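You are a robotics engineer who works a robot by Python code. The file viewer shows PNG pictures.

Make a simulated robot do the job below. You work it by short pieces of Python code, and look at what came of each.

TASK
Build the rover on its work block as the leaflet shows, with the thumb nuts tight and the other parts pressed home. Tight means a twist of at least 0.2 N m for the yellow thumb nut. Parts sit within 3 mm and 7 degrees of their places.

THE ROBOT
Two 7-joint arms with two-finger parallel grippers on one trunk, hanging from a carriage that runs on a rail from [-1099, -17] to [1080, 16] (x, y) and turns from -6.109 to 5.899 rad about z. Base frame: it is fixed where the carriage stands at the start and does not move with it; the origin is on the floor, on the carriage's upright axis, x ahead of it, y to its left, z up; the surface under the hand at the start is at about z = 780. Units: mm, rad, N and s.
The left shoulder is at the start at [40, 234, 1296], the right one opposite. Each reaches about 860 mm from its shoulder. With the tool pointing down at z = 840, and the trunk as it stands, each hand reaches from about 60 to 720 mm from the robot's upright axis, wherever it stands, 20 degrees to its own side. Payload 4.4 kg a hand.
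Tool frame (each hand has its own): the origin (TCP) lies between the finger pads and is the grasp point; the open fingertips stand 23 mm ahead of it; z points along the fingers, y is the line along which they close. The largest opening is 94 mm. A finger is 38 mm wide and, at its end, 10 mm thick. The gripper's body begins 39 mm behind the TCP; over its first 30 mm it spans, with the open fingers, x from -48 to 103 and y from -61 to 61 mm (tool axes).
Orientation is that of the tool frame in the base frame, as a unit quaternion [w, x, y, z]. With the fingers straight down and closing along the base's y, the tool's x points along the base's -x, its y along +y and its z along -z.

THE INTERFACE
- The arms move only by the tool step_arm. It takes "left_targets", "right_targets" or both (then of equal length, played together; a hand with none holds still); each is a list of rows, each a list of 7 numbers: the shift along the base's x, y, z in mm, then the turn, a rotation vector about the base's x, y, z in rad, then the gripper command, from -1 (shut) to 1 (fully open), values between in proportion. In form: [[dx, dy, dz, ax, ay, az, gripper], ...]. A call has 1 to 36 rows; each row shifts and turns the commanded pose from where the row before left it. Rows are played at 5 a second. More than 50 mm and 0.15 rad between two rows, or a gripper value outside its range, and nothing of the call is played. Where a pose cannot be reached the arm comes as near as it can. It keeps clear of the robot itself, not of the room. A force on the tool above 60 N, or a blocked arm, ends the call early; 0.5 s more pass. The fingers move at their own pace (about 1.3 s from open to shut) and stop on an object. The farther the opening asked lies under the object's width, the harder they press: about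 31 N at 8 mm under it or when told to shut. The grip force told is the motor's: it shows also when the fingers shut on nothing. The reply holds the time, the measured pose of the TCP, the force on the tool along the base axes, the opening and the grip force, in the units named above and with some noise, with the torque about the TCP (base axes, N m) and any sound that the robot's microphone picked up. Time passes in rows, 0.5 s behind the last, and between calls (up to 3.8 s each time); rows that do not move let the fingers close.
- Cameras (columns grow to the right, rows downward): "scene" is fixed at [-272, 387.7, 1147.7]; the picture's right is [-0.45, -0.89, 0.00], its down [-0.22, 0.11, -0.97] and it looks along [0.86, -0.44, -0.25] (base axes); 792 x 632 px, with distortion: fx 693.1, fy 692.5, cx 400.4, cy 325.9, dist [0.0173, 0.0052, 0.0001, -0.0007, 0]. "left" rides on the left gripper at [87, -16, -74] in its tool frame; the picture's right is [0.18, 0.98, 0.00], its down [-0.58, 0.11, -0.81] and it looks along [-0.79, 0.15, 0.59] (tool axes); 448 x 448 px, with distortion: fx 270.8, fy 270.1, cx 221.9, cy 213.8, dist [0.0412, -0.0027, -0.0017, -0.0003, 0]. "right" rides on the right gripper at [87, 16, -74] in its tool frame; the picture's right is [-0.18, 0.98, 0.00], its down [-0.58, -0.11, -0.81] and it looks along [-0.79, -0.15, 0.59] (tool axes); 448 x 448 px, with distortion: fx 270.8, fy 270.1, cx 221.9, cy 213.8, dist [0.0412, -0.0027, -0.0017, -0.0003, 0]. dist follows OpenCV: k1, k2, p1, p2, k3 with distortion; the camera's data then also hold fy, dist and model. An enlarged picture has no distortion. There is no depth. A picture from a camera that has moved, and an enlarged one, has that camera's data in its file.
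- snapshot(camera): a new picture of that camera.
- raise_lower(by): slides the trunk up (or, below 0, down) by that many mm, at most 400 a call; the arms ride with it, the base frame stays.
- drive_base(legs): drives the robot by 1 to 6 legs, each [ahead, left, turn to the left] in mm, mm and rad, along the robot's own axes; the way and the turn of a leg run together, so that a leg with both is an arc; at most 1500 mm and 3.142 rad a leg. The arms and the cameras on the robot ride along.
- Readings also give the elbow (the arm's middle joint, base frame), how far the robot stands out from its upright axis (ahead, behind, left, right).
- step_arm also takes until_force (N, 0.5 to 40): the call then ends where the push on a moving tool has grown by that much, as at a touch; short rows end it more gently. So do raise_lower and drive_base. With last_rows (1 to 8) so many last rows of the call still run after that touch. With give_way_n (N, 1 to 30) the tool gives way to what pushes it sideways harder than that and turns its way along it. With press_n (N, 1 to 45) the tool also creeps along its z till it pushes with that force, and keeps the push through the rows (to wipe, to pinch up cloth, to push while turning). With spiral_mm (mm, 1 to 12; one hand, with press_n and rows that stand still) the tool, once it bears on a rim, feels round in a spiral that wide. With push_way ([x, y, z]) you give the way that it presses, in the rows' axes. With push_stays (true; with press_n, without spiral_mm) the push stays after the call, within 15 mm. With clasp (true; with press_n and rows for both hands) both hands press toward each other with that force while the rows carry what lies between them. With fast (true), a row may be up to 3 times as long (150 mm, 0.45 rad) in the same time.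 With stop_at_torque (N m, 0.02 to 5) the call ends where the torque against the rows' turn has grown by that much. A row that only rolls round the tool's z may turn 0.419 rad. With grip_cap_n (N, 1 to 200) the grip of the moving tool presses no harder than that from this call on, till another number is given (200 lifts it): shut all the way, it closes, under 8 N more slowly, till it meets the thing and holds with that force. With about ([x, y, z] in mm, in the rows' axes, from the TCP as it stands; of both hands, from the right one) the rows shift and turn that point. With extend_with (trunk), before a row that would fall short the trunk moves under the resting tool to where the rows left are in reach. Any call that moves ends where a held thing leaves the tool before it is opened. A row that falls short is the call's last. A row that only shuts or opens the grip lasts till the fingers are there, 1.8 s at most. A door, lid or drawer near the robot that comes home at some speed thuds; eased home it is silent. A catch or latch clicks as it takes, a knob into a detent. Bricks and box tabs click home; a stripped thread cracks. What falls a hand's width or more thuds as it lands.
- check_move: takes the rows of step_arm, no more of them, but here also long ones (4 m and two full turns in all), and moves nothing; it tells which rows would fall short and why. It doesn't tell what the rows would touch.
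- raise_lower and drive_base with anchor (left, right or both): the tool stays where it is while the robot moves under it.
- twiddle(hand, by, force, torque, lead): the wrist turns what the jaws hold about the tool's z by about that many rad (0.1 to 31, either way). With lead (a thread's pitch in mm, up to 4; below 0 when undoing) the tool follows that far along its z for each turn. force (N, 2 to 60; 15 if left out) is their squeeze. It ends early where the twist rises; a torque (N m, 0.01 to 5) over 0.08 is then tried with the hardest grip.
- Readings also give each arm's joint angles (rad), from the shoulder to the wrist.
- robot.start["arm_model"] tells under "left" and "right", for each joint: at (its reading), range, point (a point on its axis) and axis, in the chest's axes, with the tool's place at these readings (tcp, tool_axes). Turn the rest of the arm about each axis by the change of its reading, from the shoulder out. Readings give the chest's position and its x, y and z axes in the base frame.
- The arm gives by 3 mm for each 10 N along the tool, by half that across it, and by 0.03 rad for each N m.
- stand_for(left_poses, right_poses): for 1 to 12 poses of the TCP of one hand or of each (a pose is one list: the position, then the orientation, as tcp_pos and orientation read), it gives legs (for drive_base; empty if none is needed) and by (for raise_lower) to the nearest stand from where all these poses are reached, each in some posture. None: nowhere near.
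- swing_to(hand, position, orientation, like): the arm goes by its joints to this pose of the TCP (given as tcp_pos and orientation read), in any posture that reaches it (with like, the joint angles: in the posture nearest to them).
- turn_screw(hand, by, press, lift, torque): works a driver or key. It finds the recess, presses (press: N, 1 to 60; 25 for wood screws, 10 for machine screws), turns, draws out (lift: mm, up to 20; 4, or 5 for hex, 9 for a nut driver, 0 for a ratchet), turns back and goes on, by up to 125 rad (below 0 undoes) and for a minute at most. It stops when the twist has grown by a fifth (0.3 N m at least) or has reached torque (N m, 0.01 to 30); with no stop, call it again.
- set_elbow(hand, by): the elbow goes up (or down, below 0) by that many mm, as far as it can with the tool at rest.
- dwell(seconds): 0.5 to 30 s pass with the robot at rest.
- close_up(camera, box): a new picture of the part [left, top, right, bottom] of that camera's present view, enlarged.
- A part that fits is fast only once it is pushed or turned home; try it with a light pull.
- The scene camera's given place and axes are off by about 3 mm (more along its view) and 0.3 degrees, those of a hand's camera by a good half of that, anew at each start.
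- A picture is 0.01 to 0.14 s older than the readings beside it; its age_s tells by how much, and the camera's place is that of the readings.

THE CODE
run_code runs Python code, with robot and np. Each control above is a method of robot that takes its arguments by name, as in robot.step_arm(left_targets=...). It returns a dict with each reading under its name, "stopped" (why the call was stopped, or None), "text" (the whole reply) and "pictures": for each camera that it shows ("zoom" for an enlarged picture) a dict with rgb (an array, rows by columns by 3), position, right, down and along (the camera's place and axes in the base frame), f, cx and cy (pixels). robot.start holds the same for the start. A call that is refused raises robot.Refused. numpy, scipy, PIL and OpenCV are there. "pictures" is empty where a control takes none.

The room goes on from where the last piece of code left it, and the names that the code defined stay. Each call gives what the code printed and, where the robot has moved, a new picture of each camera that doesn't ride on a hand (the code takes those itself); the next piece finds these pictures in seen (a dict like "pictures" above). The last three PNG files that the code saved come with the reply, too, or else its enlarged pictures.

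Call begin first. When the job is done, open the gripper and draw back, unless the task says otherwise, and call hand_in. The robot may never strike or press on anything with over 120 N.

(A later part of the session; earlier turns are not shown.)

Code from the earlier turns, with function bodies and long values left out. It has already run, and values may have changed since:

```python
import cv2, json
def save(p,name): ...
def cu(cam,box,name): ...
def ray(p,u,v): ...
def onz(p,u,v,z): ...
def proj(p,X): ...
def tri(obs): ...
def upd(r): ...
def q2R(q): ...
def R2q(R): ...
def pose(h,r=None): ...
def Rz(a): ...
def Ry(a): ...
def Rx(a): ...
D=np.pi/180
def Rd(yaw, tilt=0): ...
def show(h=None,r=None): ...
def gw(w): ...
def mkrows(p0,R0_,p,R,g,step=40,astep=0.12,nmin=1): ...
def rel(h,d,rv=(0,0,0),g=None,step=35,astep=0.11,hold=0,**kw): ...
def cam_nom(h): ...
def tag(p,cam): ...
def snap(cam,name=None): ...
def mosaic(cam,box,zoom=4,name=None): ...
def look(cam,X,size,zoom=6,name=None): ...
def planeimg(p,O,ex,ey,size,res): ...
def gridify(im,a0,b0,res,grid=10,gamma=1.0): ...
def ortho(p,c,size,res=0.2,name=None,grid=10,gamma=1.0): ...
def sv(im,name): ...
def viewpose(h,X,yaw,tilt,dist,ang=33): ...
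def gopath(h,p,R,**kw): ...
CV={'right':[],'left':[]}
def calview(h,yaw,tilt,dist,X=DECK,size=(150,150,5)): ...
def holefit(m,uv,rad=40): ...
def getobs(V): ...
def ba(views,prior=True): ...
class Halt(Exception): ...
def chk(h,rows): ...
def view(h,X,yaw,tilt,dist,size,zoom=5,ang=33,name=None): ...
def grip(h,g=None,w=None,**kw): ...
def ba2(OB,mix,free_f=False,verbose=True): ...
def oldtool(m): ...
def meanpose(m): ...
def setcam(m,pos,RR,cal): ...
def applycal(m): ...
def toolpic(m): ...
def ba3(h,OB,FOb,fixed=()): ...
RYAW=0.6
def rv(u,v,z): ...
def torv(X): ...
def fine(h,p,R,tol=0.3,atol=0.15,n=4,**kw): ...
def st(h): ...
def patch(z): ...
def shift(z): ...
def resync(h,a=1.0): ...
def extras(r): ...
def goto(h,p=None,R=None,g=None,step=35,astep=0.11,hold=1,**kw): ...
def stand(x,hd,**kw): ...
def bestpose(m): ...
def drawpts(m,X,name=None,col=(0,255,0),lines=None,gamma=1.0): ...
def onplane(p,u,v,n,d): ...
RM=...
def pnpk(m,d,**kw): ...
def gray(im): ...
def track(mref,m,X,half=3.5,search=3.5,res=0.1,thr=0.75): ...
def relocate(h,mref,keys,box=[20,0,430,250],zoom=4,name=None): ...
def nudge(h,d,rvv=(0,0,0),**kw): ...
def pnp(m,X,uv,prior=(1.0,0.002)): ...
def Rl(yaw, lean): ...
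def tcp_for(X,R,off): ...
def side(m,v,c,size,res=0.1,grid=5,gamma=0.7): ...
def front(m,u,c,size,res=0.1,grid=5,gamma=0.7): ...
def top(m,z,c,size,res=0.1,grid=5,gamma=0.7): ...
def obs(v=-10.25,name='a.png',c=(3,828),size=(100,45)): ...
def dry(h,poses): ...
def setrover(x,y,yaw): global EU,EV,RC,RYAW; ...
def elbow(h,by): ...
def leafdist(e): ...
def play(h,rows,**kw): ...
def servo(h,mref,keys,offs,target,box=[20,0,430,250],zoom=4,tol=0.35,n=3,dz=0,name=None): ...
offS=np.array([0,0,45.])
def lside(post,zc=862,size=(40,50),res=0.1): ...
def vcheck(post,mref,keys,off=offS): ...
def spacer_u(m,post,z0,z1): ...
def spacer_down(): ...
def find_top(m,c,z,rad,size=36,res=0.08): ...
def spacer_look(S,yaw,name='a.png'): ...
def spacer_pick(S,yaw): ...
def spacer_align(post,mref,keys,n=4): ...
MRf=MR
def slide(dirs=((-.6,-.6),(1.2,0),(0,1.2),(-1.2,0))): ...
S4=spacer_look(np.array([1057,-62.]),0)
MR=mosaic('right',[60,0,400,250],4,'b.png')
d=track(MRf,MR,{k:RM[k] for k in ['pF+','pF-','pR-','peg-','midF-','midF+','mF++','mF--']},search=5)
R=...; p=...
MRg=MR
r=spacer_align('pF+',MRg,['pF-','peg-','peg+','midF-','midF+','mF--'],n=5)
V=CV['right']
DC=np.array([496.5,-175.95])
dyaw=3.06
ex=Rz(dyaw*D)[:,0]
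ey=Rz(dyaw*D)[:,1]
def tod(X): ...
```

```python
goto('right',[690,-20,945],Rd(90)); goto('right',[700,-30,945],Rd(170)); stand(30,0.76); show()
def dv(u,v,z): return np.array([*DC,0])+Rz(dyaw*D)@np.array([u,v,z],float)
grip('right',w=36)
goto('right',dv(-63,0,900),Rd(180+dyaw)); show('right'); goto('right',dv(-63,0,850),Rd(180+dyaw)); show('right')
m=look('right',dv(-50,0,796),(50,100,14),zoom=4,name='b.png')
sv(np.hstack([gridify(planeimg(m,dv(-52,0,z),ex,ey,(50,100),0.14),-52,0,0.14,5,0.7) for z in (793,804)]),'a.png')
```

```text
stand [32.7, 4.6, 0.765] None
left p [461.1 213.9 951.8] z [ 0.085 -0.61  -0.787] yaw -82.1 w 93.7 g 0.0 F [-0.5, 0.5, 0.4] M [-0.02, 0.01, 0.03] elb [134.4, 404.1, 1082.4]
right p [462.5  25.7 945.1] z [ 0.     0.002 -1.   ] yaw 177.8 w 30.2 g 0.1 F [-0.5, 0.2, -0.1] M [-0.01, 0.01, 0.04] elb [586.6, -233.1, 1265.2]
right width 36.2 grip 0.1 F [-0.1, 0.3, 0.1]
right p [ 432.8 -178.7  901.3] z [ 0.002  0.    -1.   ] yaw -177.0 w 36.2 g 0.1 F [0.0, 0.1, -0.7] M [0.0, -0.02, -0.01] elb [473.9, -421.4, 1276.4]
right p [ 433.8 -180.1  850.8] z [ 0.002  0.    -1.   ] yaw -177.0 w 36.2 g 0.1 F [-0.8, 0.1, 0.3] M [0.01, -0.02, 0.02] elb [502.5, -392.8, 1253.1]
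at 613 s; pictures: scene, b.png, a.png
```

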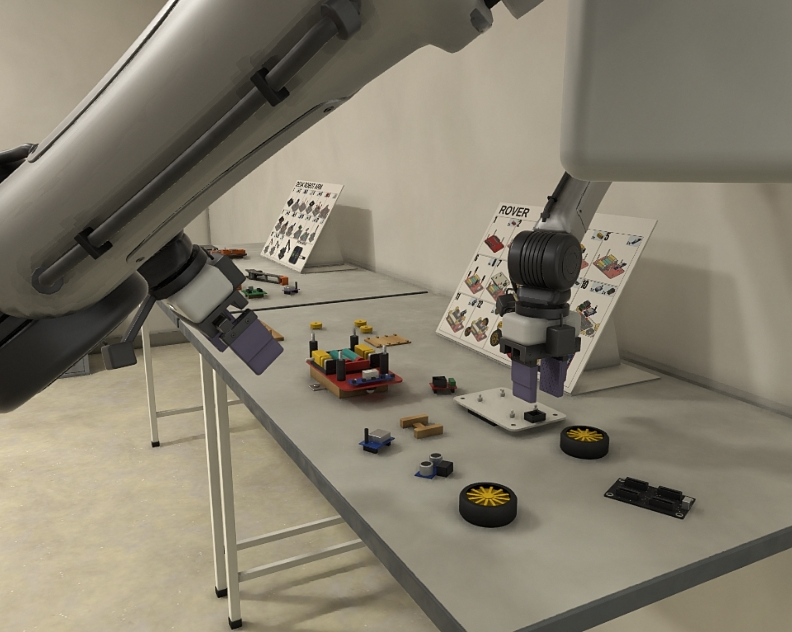

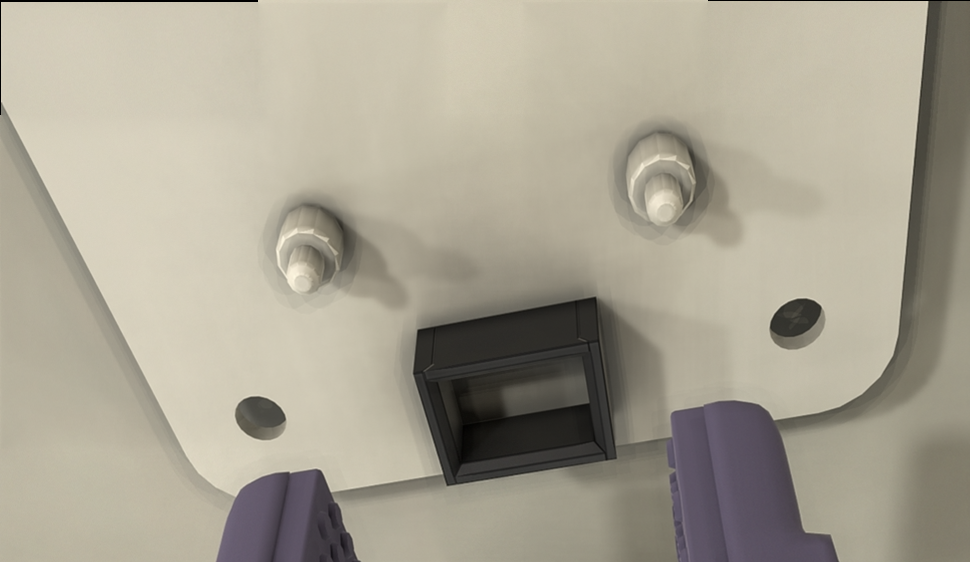

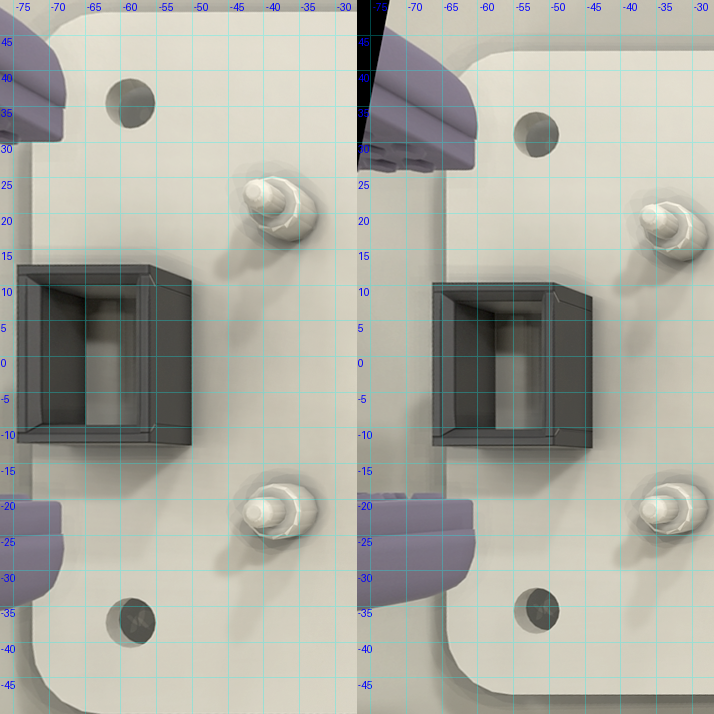

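```python
R=Rd(180+dyaw); goto('right',dv(-63,-.8,830),R); goto('right',dv(-63,-.8,817.5),R,step=3,until_force=4); show('right')
r=grip('right',g=-1,grip_cap_n=200); print(bestpose(snap('right'))[0]); assert 20<r['right_width']<24
m0=mosaic('right',[60,20,400,250],4)
rel('right',[0,0,20],step=4,hold=2); r=upd(robot.dwell(seconds=1.0)); print(r['right_mean force']); show('right')
mh=mosaic('right',[60,20,400,250],4,'a.png'); pf=cu('scene',[445,350,577,455],'b.png')
```

```text
right p [ 432.5 -179.5  816.8] z [ 0.002  0.    -1.   ] yaw -177.0 w 36.2 g 0.0 F [0.0, -0.4, -0.7] M [0.04, 0.01, 0.01] elb [513.3, -372.2, 1230.8]
right width 22.5 grip 30.8 F [-0.4, 0.1, -0.2]
[ 432.503 -179.776  817.589]
[0.22, 0.08, -0.72]
right p [ 433.7 -179.1  837. ] z [ 0.  0. -1.] yaw -177.0 w 22.5 g 31.4 F [0.7, 0.6, -1.1] M [0.0, 0.04, -0.02] elb [507.2, -382.7, 1244.2]
at 620 s; pictures: scene, a.png, b.png
```

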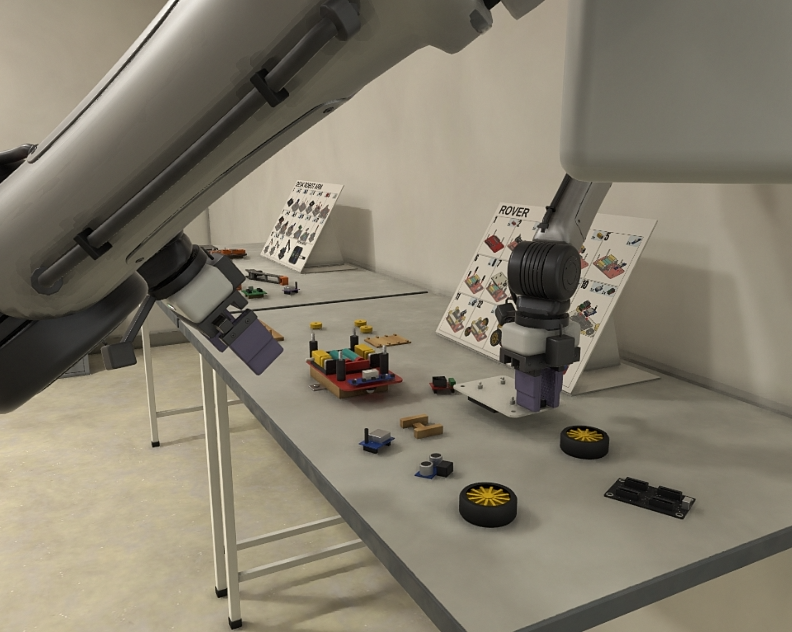

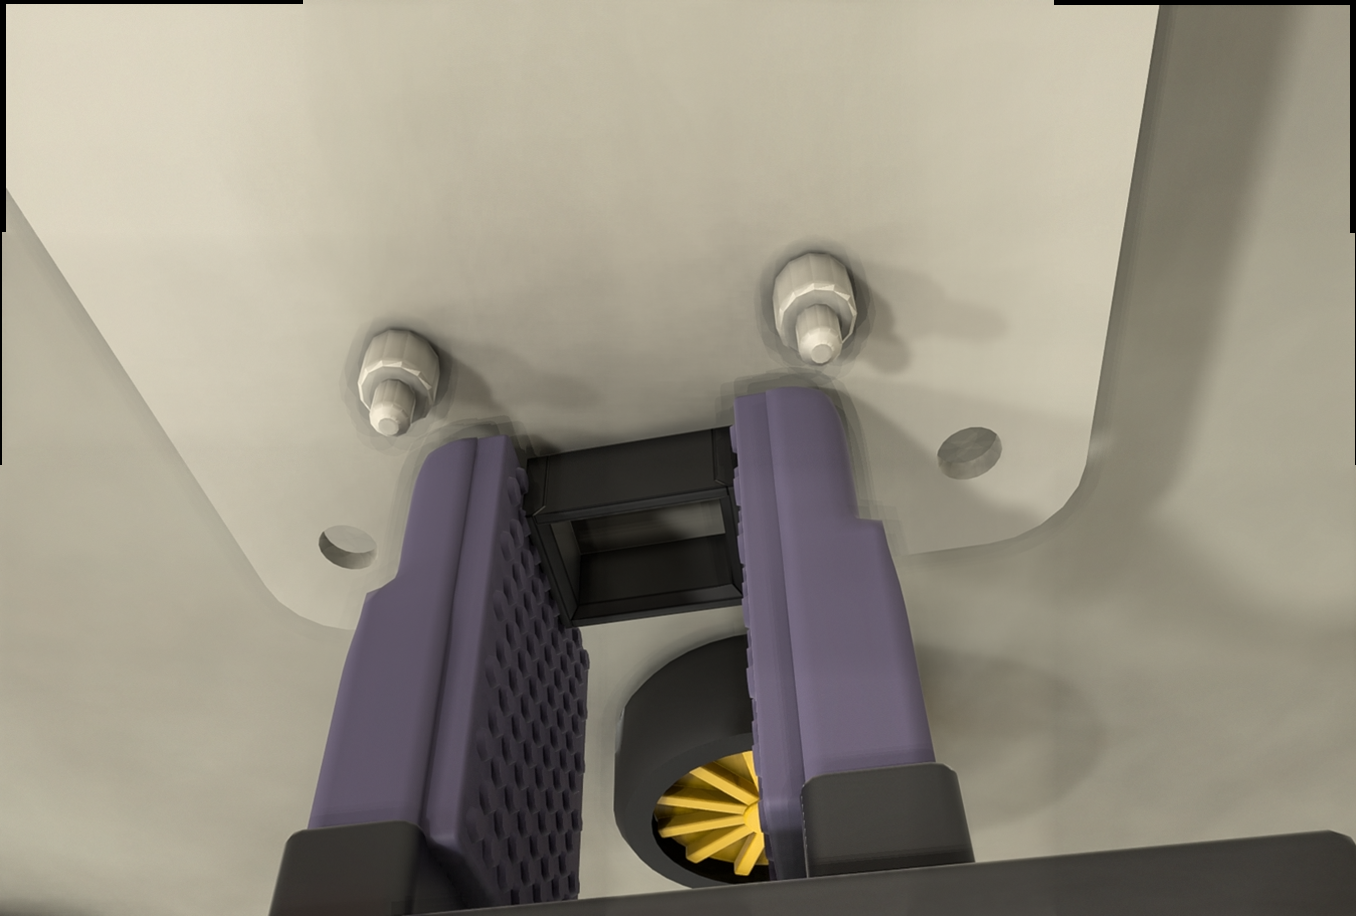

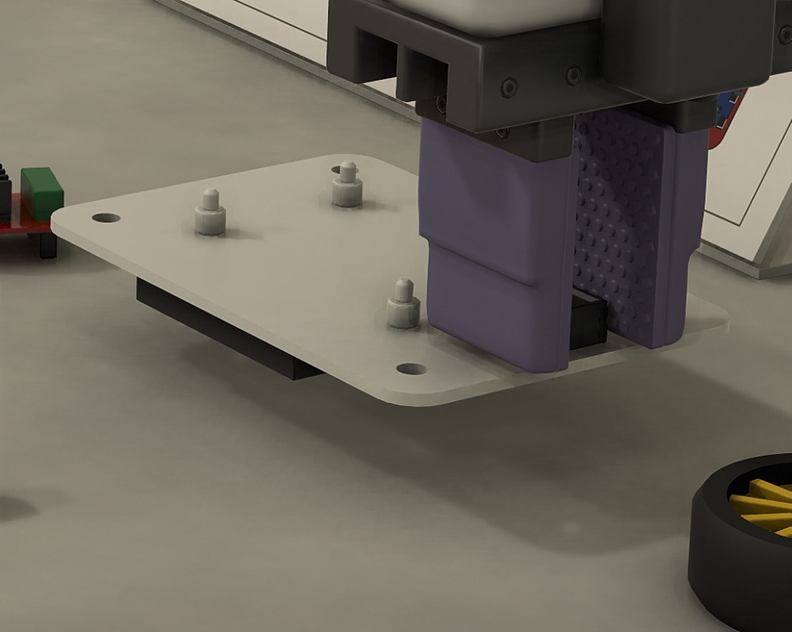

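```python
goto('right',dv(-63,-.8,915),R,step=15); goto('right',[440,20,925],Rd(188),step=20); show()
stand(270,0.62); show()
t=toolpic(mh)
for z in (24,24.7,25.4): 
    a=onplane(t,347,547,[0,0,1],z); b=onplane(t,969,453,[0,0,1],z); print(z,a,b,np.linalg.norm(a-b))
offD=np.array([5.0,0,24.7])
Rk=Rd(180+RYAW); goto('right',tcp_for(rv(-58.35,0,895),Rk,offD),Rk,step=15); goto('right',tcp_for(rv(-58.35,0,876),Rk,offD),Rk,step=8); show('right')
p,R_=viewpose('left',rv(0,0,856),-90,-30,300); goto('left',p,R_); show('left')
ML=look('left',rv(0,0,855),(150,100,60),zoom=6,name='a.png')
MR=mosaic('right',[60,0,400,250],4,'b.png')
```

```text
left p [461.2 213.6 951.9] z [ 0.087 -0.612 -0.786] yaw -82.0 w 93.7 g 0.1 F [0.2, 0.1, -0.4] M [-0.02, 0.0, 0.02] elb [134.8, 403.8, 1079.0]
right p [439.9  19.1 925.6] z [-0.     0.004 -1.   ] yaw -172.1 w 22.5 g 30.1 F [-0.9, -0.2, -0.5] M [-0.03, 0.06, 0.01] elb [573.9, -256.4, 1207.9]
stand [268.6, 1.0, 0.612] None
left p [724.  154.6 950.8] z [-0.004 -0.616 -0.787] yaw -90.4 w 93.7 g 0.0 F [-0.2, -0.4, -0.5] M [0.02, -0.02, 0.02] elb [426.1, 393.2, 1080.1]
right p [673.4 -33.8 926.5] z [ 0.     0.002 -1.   ] yaw 179.5 w 22.5 g 31.0 F [0.8, 0.1, -0.3] M [0.0, 0.05, -0.01] elb [767.2, -326.1, 1210.5]
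24 [  5.788 -35.746  24.   ] [ 5.791 36.296 24.   ] 72.04173891780223
24.7 [  5.216 -36.116  24.7  ] [ 5.219 36.439 24.7  ] 72.55472996593029
25.4 [  4.644 -36.486  25.4  ] [ 4.647 36.581 25.4  ] 73.06772101405835
right p [662.  -24.7 900.8] z [-0.004  0.002 -1.   ] yaw -179.4 w 22.5 g 31.1 F [0.6, 0.4, -1.0] M [0.01, 0.04, 0.02] elb [767.9, -306.3, 1191.6]
left p [725.6 130.  971.8] z [-0.001 -0.496 -0.868] yaw -89.9 w 93.7 g 0.1 F [-1.2, 0.0, -0.5] M [0.01, 0.01, -0.03] elb [446.8, 382.4, 1100.1]
at 629 s; pictures: scene, a.png, b.png
```

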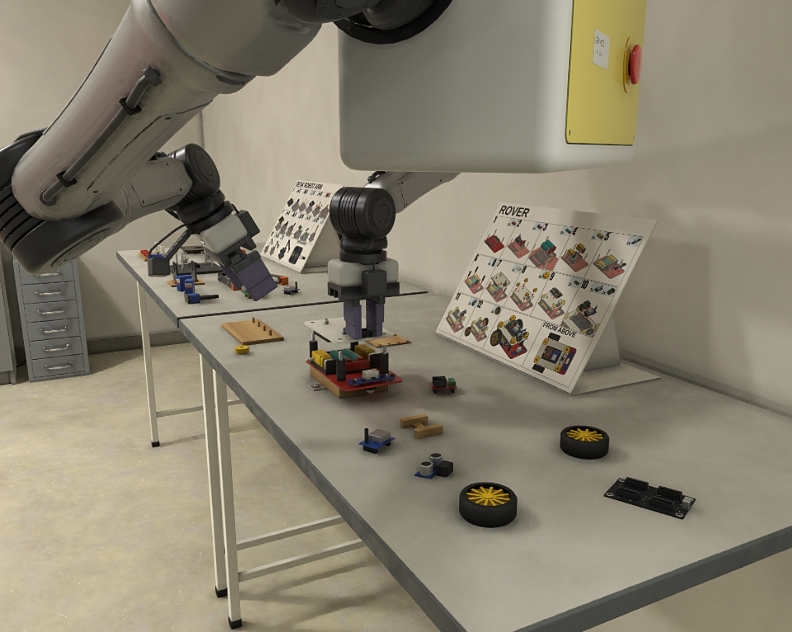

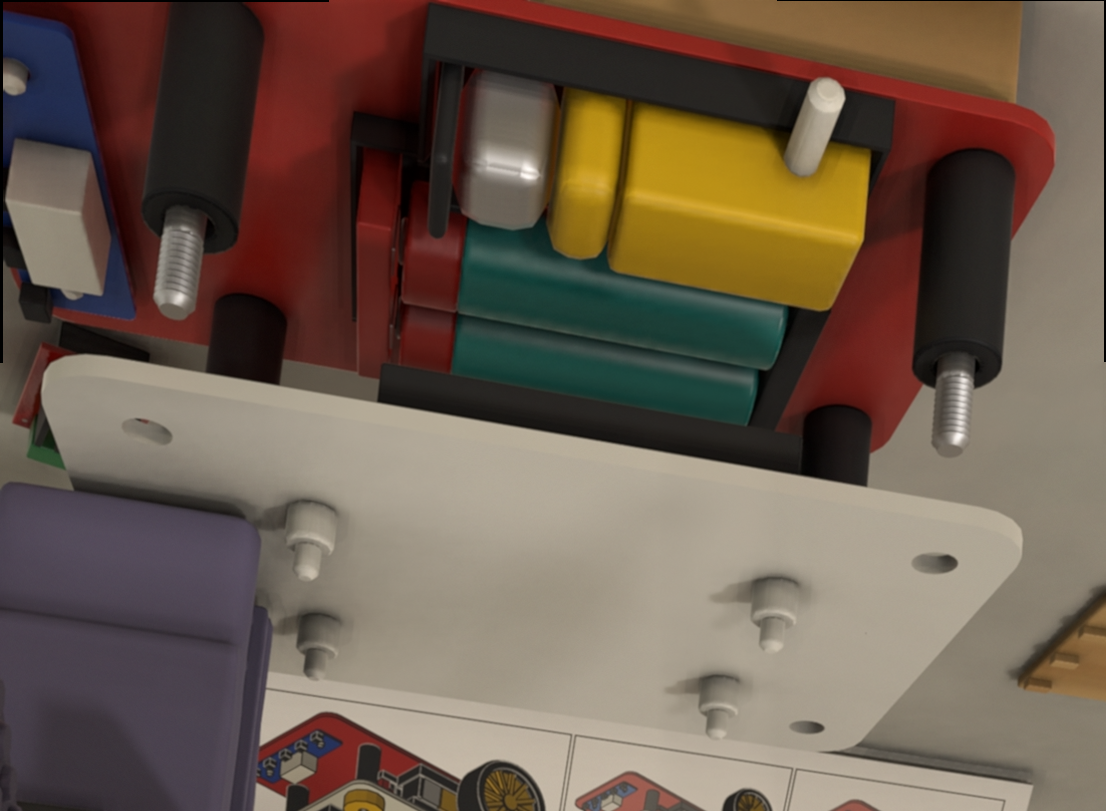

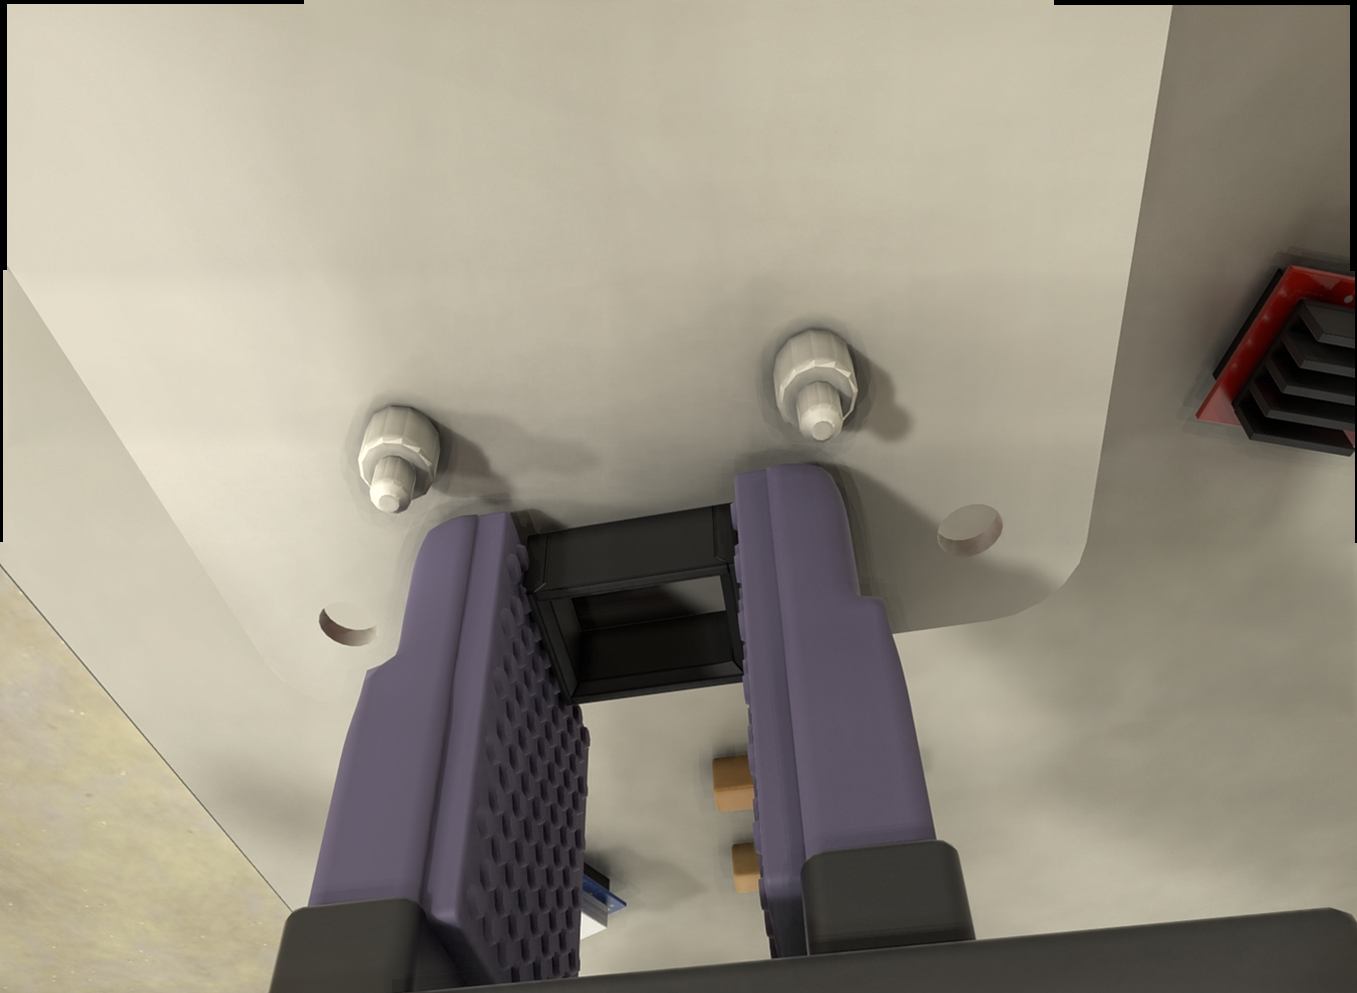

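```python
MS=mosaic('scene',[296,305,420,400],6,'a.png')
big=cv2.resize(MS['rgb'][60:460,60:460],None,fx=2.5,fy=2.5,interpolation=cv2.INTER_CUBIC); sv((255*(big/255.)**0.7).astype(np.uint8),'b.png')
```

```text
at 629 s; pictures: a.png, b.png
```

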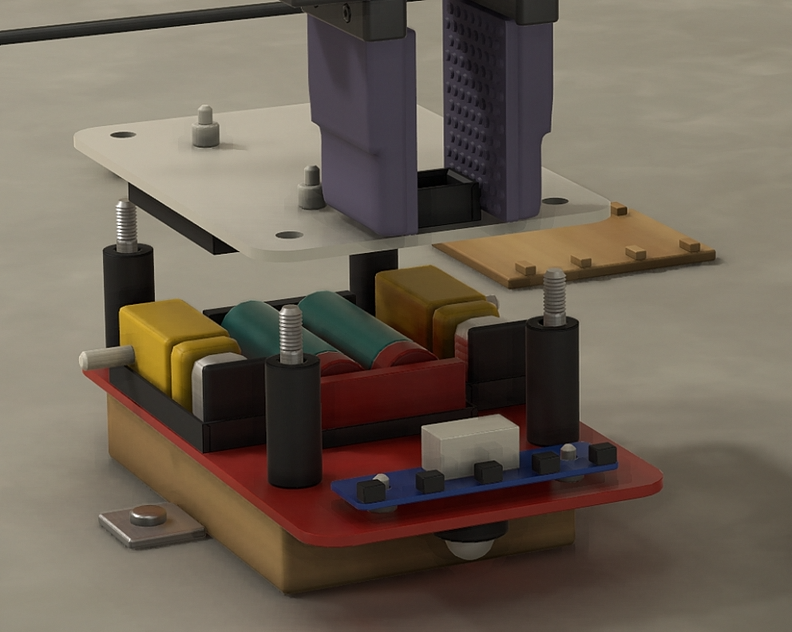

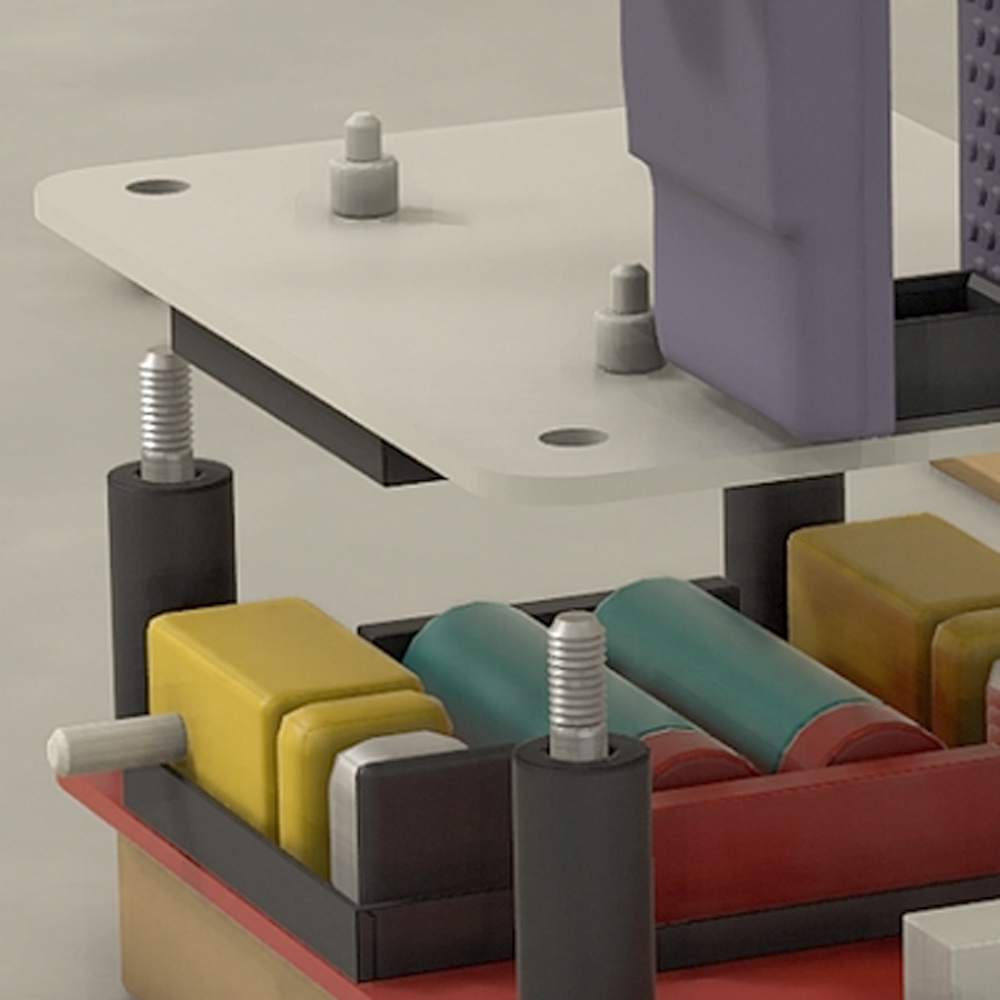

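```python
def lateral(m,uvp,uvh,X):
    "horizontal offset of the hole from the post across the line of sight: (unit vector, mm)"
    o,d1=ray(m,*uvp); _,d2=ray(m,*uvh); a1=np.arctan2(d1[1],d1[0]); a2=np.arctan2(d2[1],d2[0]); L=np.linalg.norm((X-o)[:2])
    return np.array([-np.sin(a1),np.cos(a1)]),L*np.angle(np.exp(1j*(a2-a1)))
def solve_off(obs,c):
    A=[];b=[]
    for m,k,uvp,uvh in obs:
        n,s=lateral(m,uvp,uvh,RM[k]); r_=(RM[k]-c)[:2]; A.append([n[0],n[1],n@[-r_[1],r_[0]]]); b.append(s)
    A=np.array(A);b=np.array(b); x=np.linalg.lstsq(A,b,rcond=None)[0]; print('lat',b.round(2),'res',(A@x-b).round(2),'-> shift',x[:2].round(2),'turn %.2f deg'%np.degrees(x[2])); return x
OBS=[(MS,'pR+',(125.1,199.3),(122.9,134.3)),(MS,'pF+',(290.3,306.1),(288.9,234.7)),(MS,'pF-',(554,269),(555.5,201)),(ML,'pF+',(173,311),(147,431)),(ML,'pR+',(950,449),(934,563))]
x=solve_off(OBS,pose('right')[0])
for k,(a,b),(c,d) in [('F+',((288.9,234.7),(147,431)),((290.3,306.1),(173,311))),('R+',((122.9,134.3),(934,563)),((125.1,199.3),(950,449)))]:
    print(k,tri([(MS,*a),(ML,*b)])[0]-tri([(MS,*c),(ML,*d)])[0], torv(tri([(MS,*c),(ML,*d)])[0]))
```

```text
lat [ 0.03 -0.05 -0.49 -1.27 -1.06] res [-0.07 -0.16  0.24 -0.02 -0.  ] -> shift [-1.22  0.28] turn 0.06 deg
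F+ [-1.206  0.526 19.034] [-58.246  35.417 853.97 ]
R+ [-1.348  0.556 19.001] [ 59.682  35.092 853.949]
at 629 s; pictures: none, as the robot has not moved
```

```python
def match(m0,m1,uv,half=(22,12),dpred=(0,0),search=25):
    u,v=int(round(uv[0])),int(round(uv[1])); T=m0['rgb'][v-half[1]:v+half[1]+1,u-half[0]:u+half[0]+1].astype(np.float32)
    u1=int(round(u+dpred[0]+m1['cx']-m0['cx'])); v1=int(round(v+dpred[1]+m1['cy']-m0['cy'])); x0=max(u1-half[0]-search,0); y0=max(v1-half[1]-search,0)
    S=m1['rgb'][y0:v1+half[1]+search+1,x0:u1+half[0]+search+1].astype(np.float32)
    c=cv2.matchTemplate(S,T,cv2.TM_CCOEFF_NORMED); i,j=np.unravel_index(c.argmax(),c.shape)
    def sub(a,b,c_): return 0.5*(a-c_)/(a-2*b+c_)
    dj=sub(*c[i,j-1:j+2]) if 0<j<c.shape[1]-1 else 0; di=sub(*c[i-1:i+2,j]) if 0<i<c.shape[0]-1 else 0
    return np.array([x0+j+dj+half[0]+uv[0]-u,y0+i+di+half[1]+uv[1]-v]),c.max()
def deckcheck(dz):
    S=mosaic('scene',[296,305,420,400],6,'a.png'); Lm=look('left',rv(0,0,855),(150,100,60),zoom=6,name='b.png'); O=[]
    for m0,k,uvp,uvh in OBS:
        m1=S if m0 is MS else Lm
        lo=proj(m0,RM[k]-[0,0,15])[0]-proj(m0,RM[k])[0]
        q,c1=match(m0,m1,np.array(uvp)+lo,(26,20)); 
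        dp=proj(m0,RM[k]+[0,0,19+dz])[0]-proj(m0,RM[k]+[0,0,19])[0]
        hh,c2=match(m0,m1,uvh,(20,9) if m0 is MS else (30,15),dp,search=18); print(k,m0['cam'],round(c1,2),round(c2,2),end='; ')
        if c1>0.7 and c2>0.7: O.append((m1,k,q-lo,hh))
    print(); return solve_off(O,pose('right')[0])
rel('right',[1.2,-0.3,-12.5],step=5,hold=1); show('right')
x=deckcheck(-12.5)
```

```text
right p [663.3 -25.7 886.2] z [-0.004 -0.    -1.   ] yaw -179.4 w 22.5 g 30.6 F [-0.1, 0.6, -1.0] M [0.01, 0.06, 0.0] elb [768.9, -303.7, 1185.1]
pR+ scene 0.84 0.98; pF+ scene 0.94 0.94; pF- scene 1.0 0.99; pF+ left 0.99 0.94; pR+ left 1.0 0.99; 
lat [-0.58 -0.67 -1.03 -0.23 -0.49] res [-0.06 -0.17  0.25  0.01 -0.03] -> shift [-0.29 -0.76] turn 0.10 deg
at 630 s; pictures: scene, a.png, b.png
```

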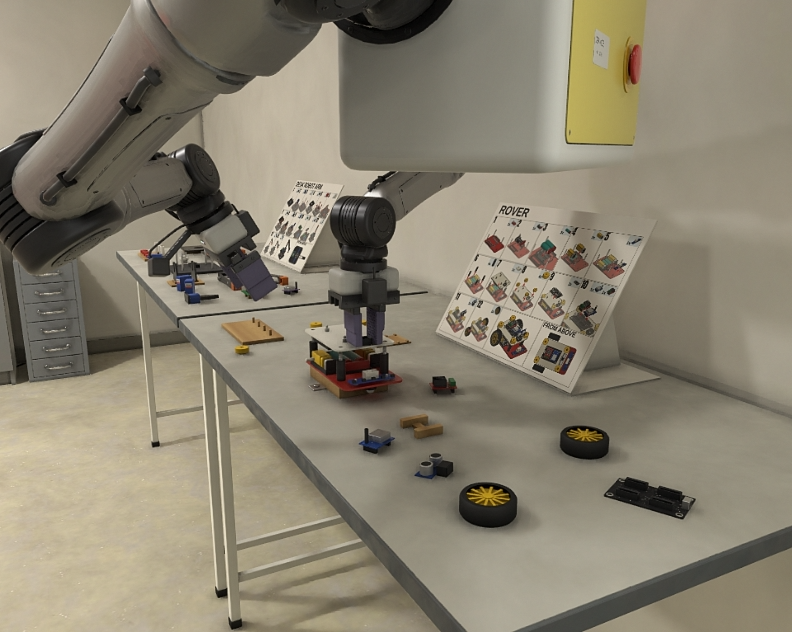

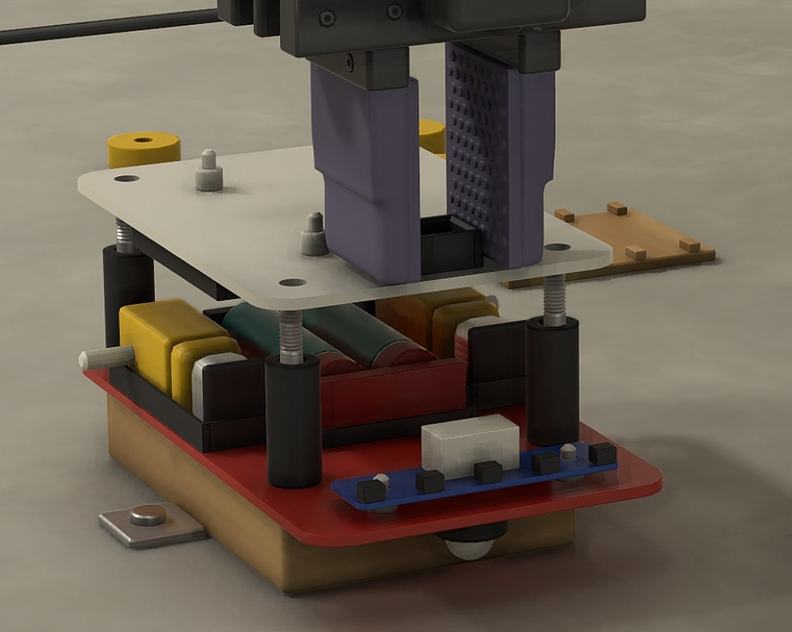

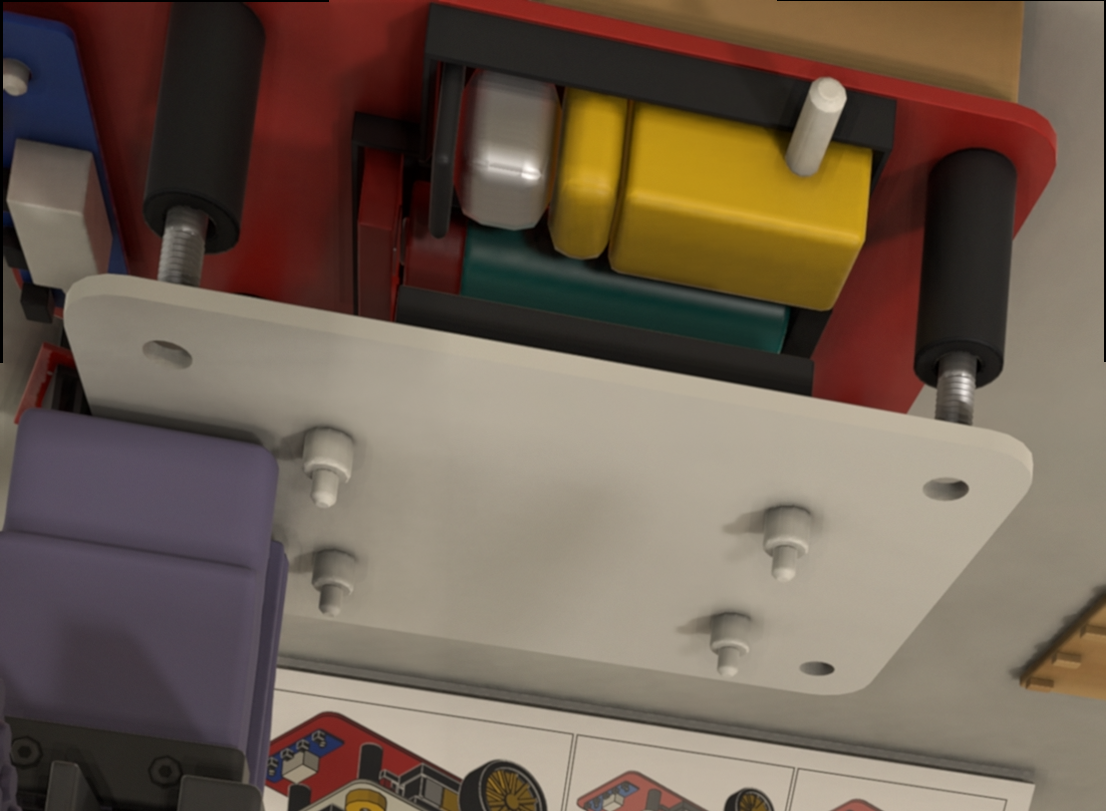

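```python
rel('right',[0.3,0.6,-1.5],hold=1); x=deckcheck(-14)
r=rel('right',[0,0,-9],step=1,until_force=2.5); show('right')
S=mosaic('scene',[296,305,420,400],6,'a.png'); Lm=look('left',rv(0,0,855),(150,100,60),zoom=6,name='b.png')
```

```text
pR+ scene 0.89 0.97; pF+ scene 0.9 0.94; pF- scene 1.0 0.99; pF+ left 0.97 0.91; pR+ left 1.0 0.98; 
lat [0.45 0.53 0.14 0.2  0.35] res [-0.07 -0.16  0.24 -0.01 -0.01] -> shift [0.26 0.3 ] turn 0.01 deg
right p [665.4 -25.4 878. ] z [-0.004  0.002 -1.   ] yaw -179.5 w 22.5 g 31.4 F [-1.7, 0.8, -0.5] M [0.01, 0.07, -0.02] elb [767.0, -302.5, 1184.3]
at 633 s; pictures: scene, a.png, b.png
```

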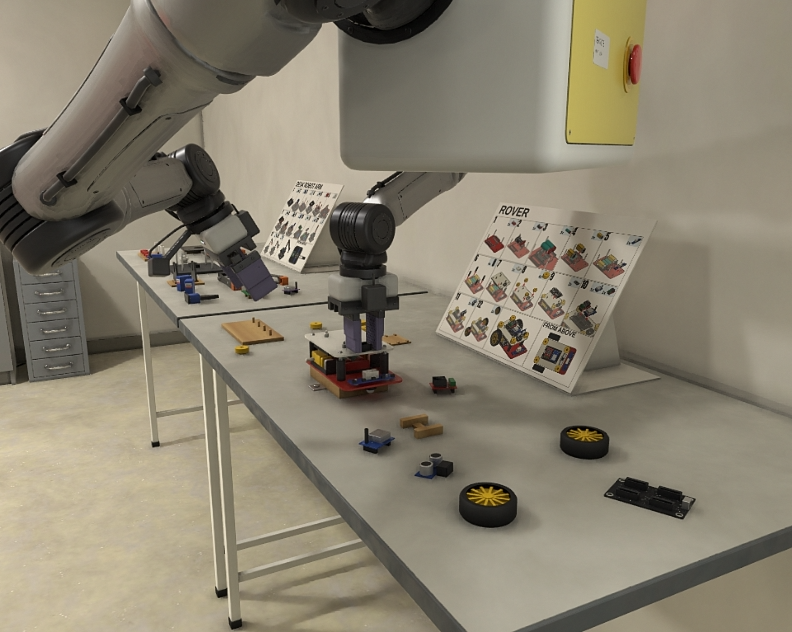

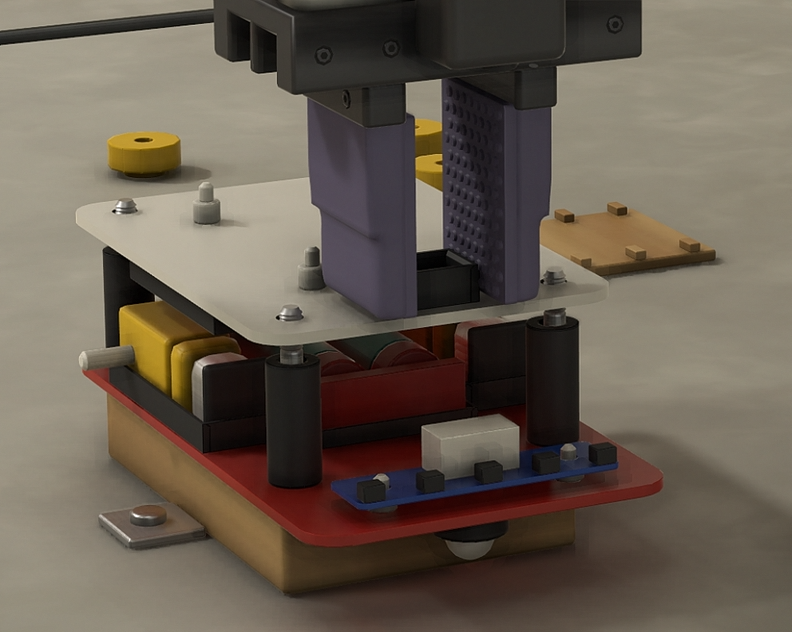

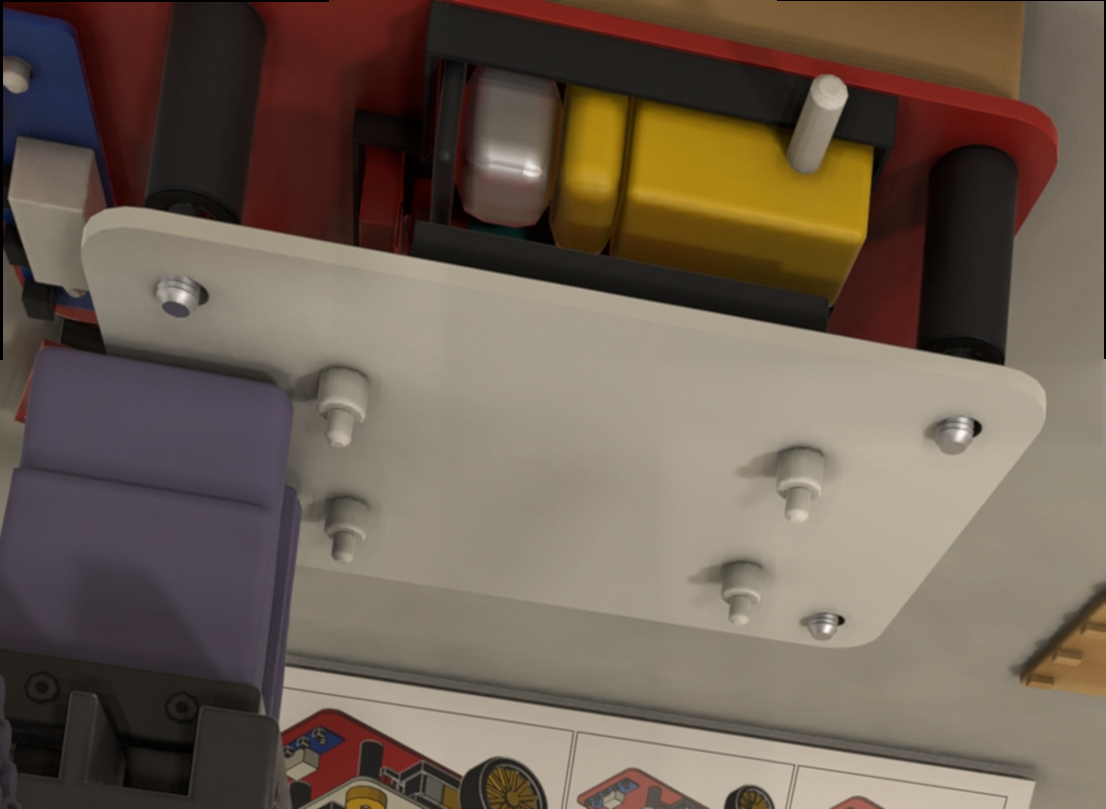

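```python
rel('right',[-0.8,0,0],hold=1)
r=rel('right',[0,0,-14],step=1,until_force=3); show('right')
S=mosaic('scene',[296,305,420,400],6,'a.png'); Lm=look('left',rv(0,0,855),(150,100,60),zoom=6,name='b.png')
```

```text
STOPPED: stopped in row 11 (right hand): the force on the tool changed by as much as was asked; the commanded pose now lies on the row's line, as far along as 
right p [664.7 -26.  868.3] z [-0.002 -0.    -1.   ] yaw -179.4 w 22.5 g 30.8 F [-0.1, -0.1, -0.2] M [-0.05, 0.01, 0.0] elb [770.3, -298.9, 1174.8]
STOPPED: stopped in row 11 (right hand): the force on the tool changed by as much as was asked; the commanded pose now lies on the row's line, as far along as the tool got
at 636 s; pictures: scene, a.png, b.png
```

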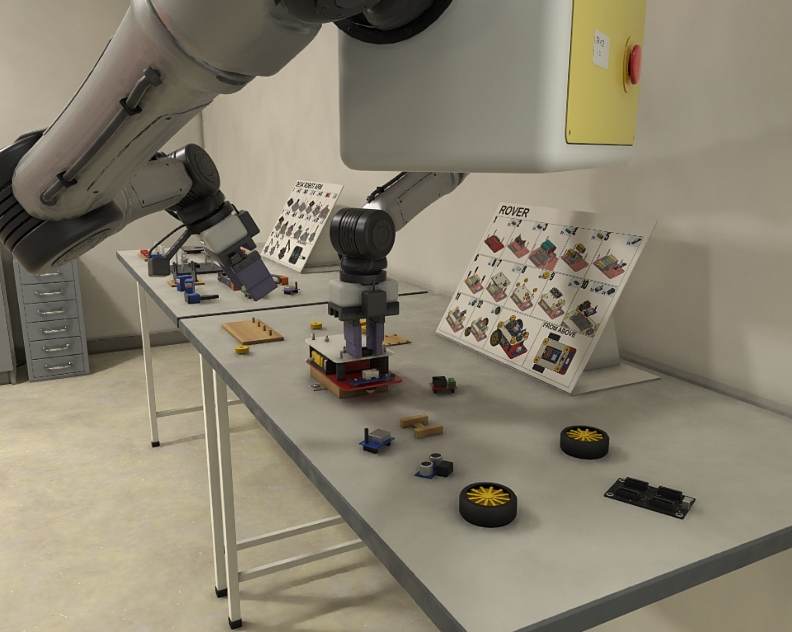

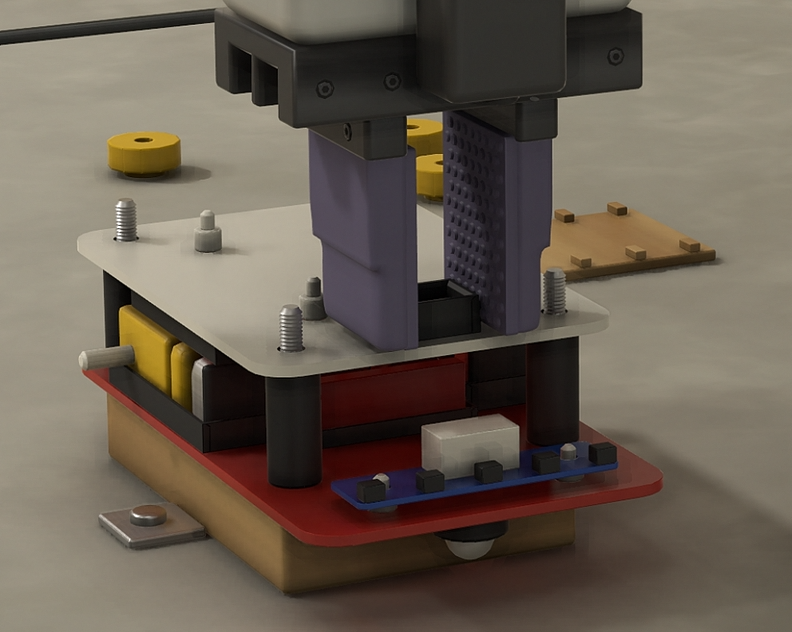

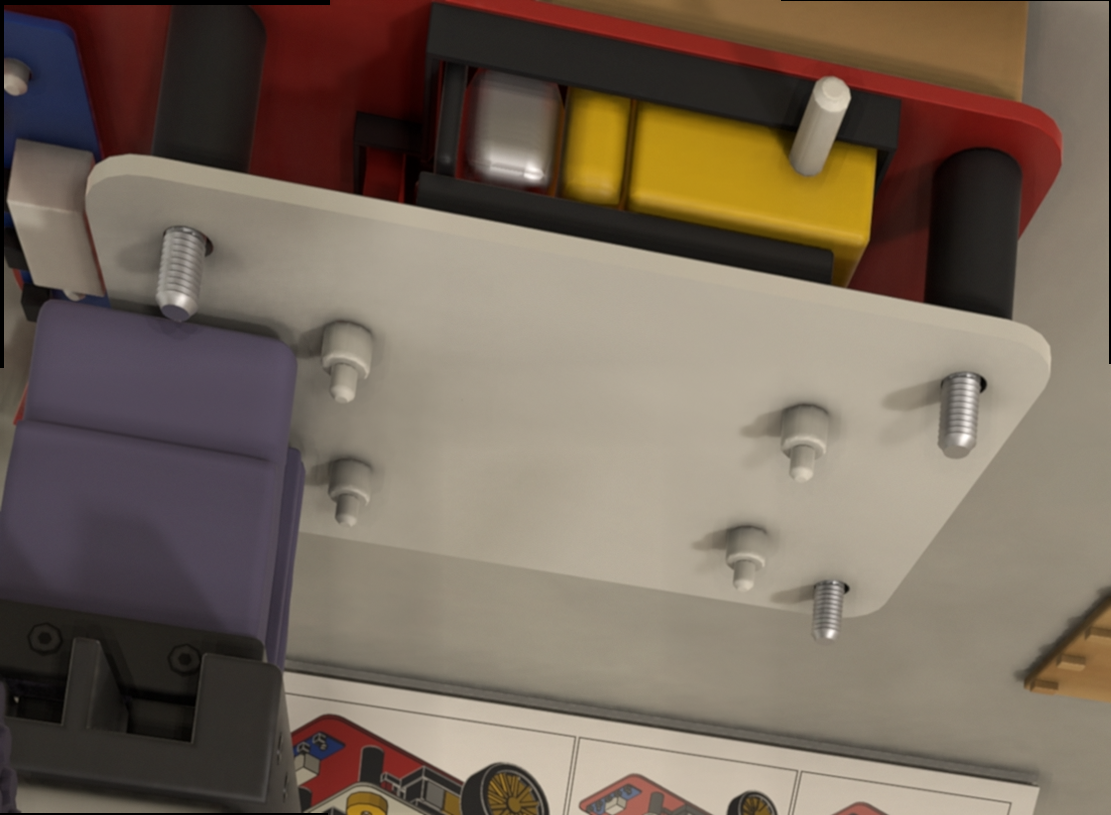

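```python
rel('right',[0,0,0.4]); grip('right',w=30); rel('right',[0,0,25],step=8); goto('right',[740,-80,950],Rd(120)); 
goto('left',[725,175,935],Rd(-90,-45))
LO=view('left',rv(0,30,830),-90,-54,230,(150,40,60),zoom=6,name='b.png')
pnpk(LO,track(ML,LO,{k:RM[k] for k in ['mF++']}) | {},prior=(2,0.002)) if False else None
sv(side(LO,36.55,(0,832),(160,70),0.14),'a.png')
```

```text
right width 29.8 grip 0.0 F [0.2, -1.0, 0.0]
left p [725.4 126.5 869.5] z [-0.001 -0.809 -0.588] yaw -89.9 w 93.7 g 0.1 F [0.1, 0.4, -0.1] M [0.0, -0.02, 0.01] elb [415.4, 334.7, 1033.1]
at 645 s; pictures: scene, b.png, a.png
```

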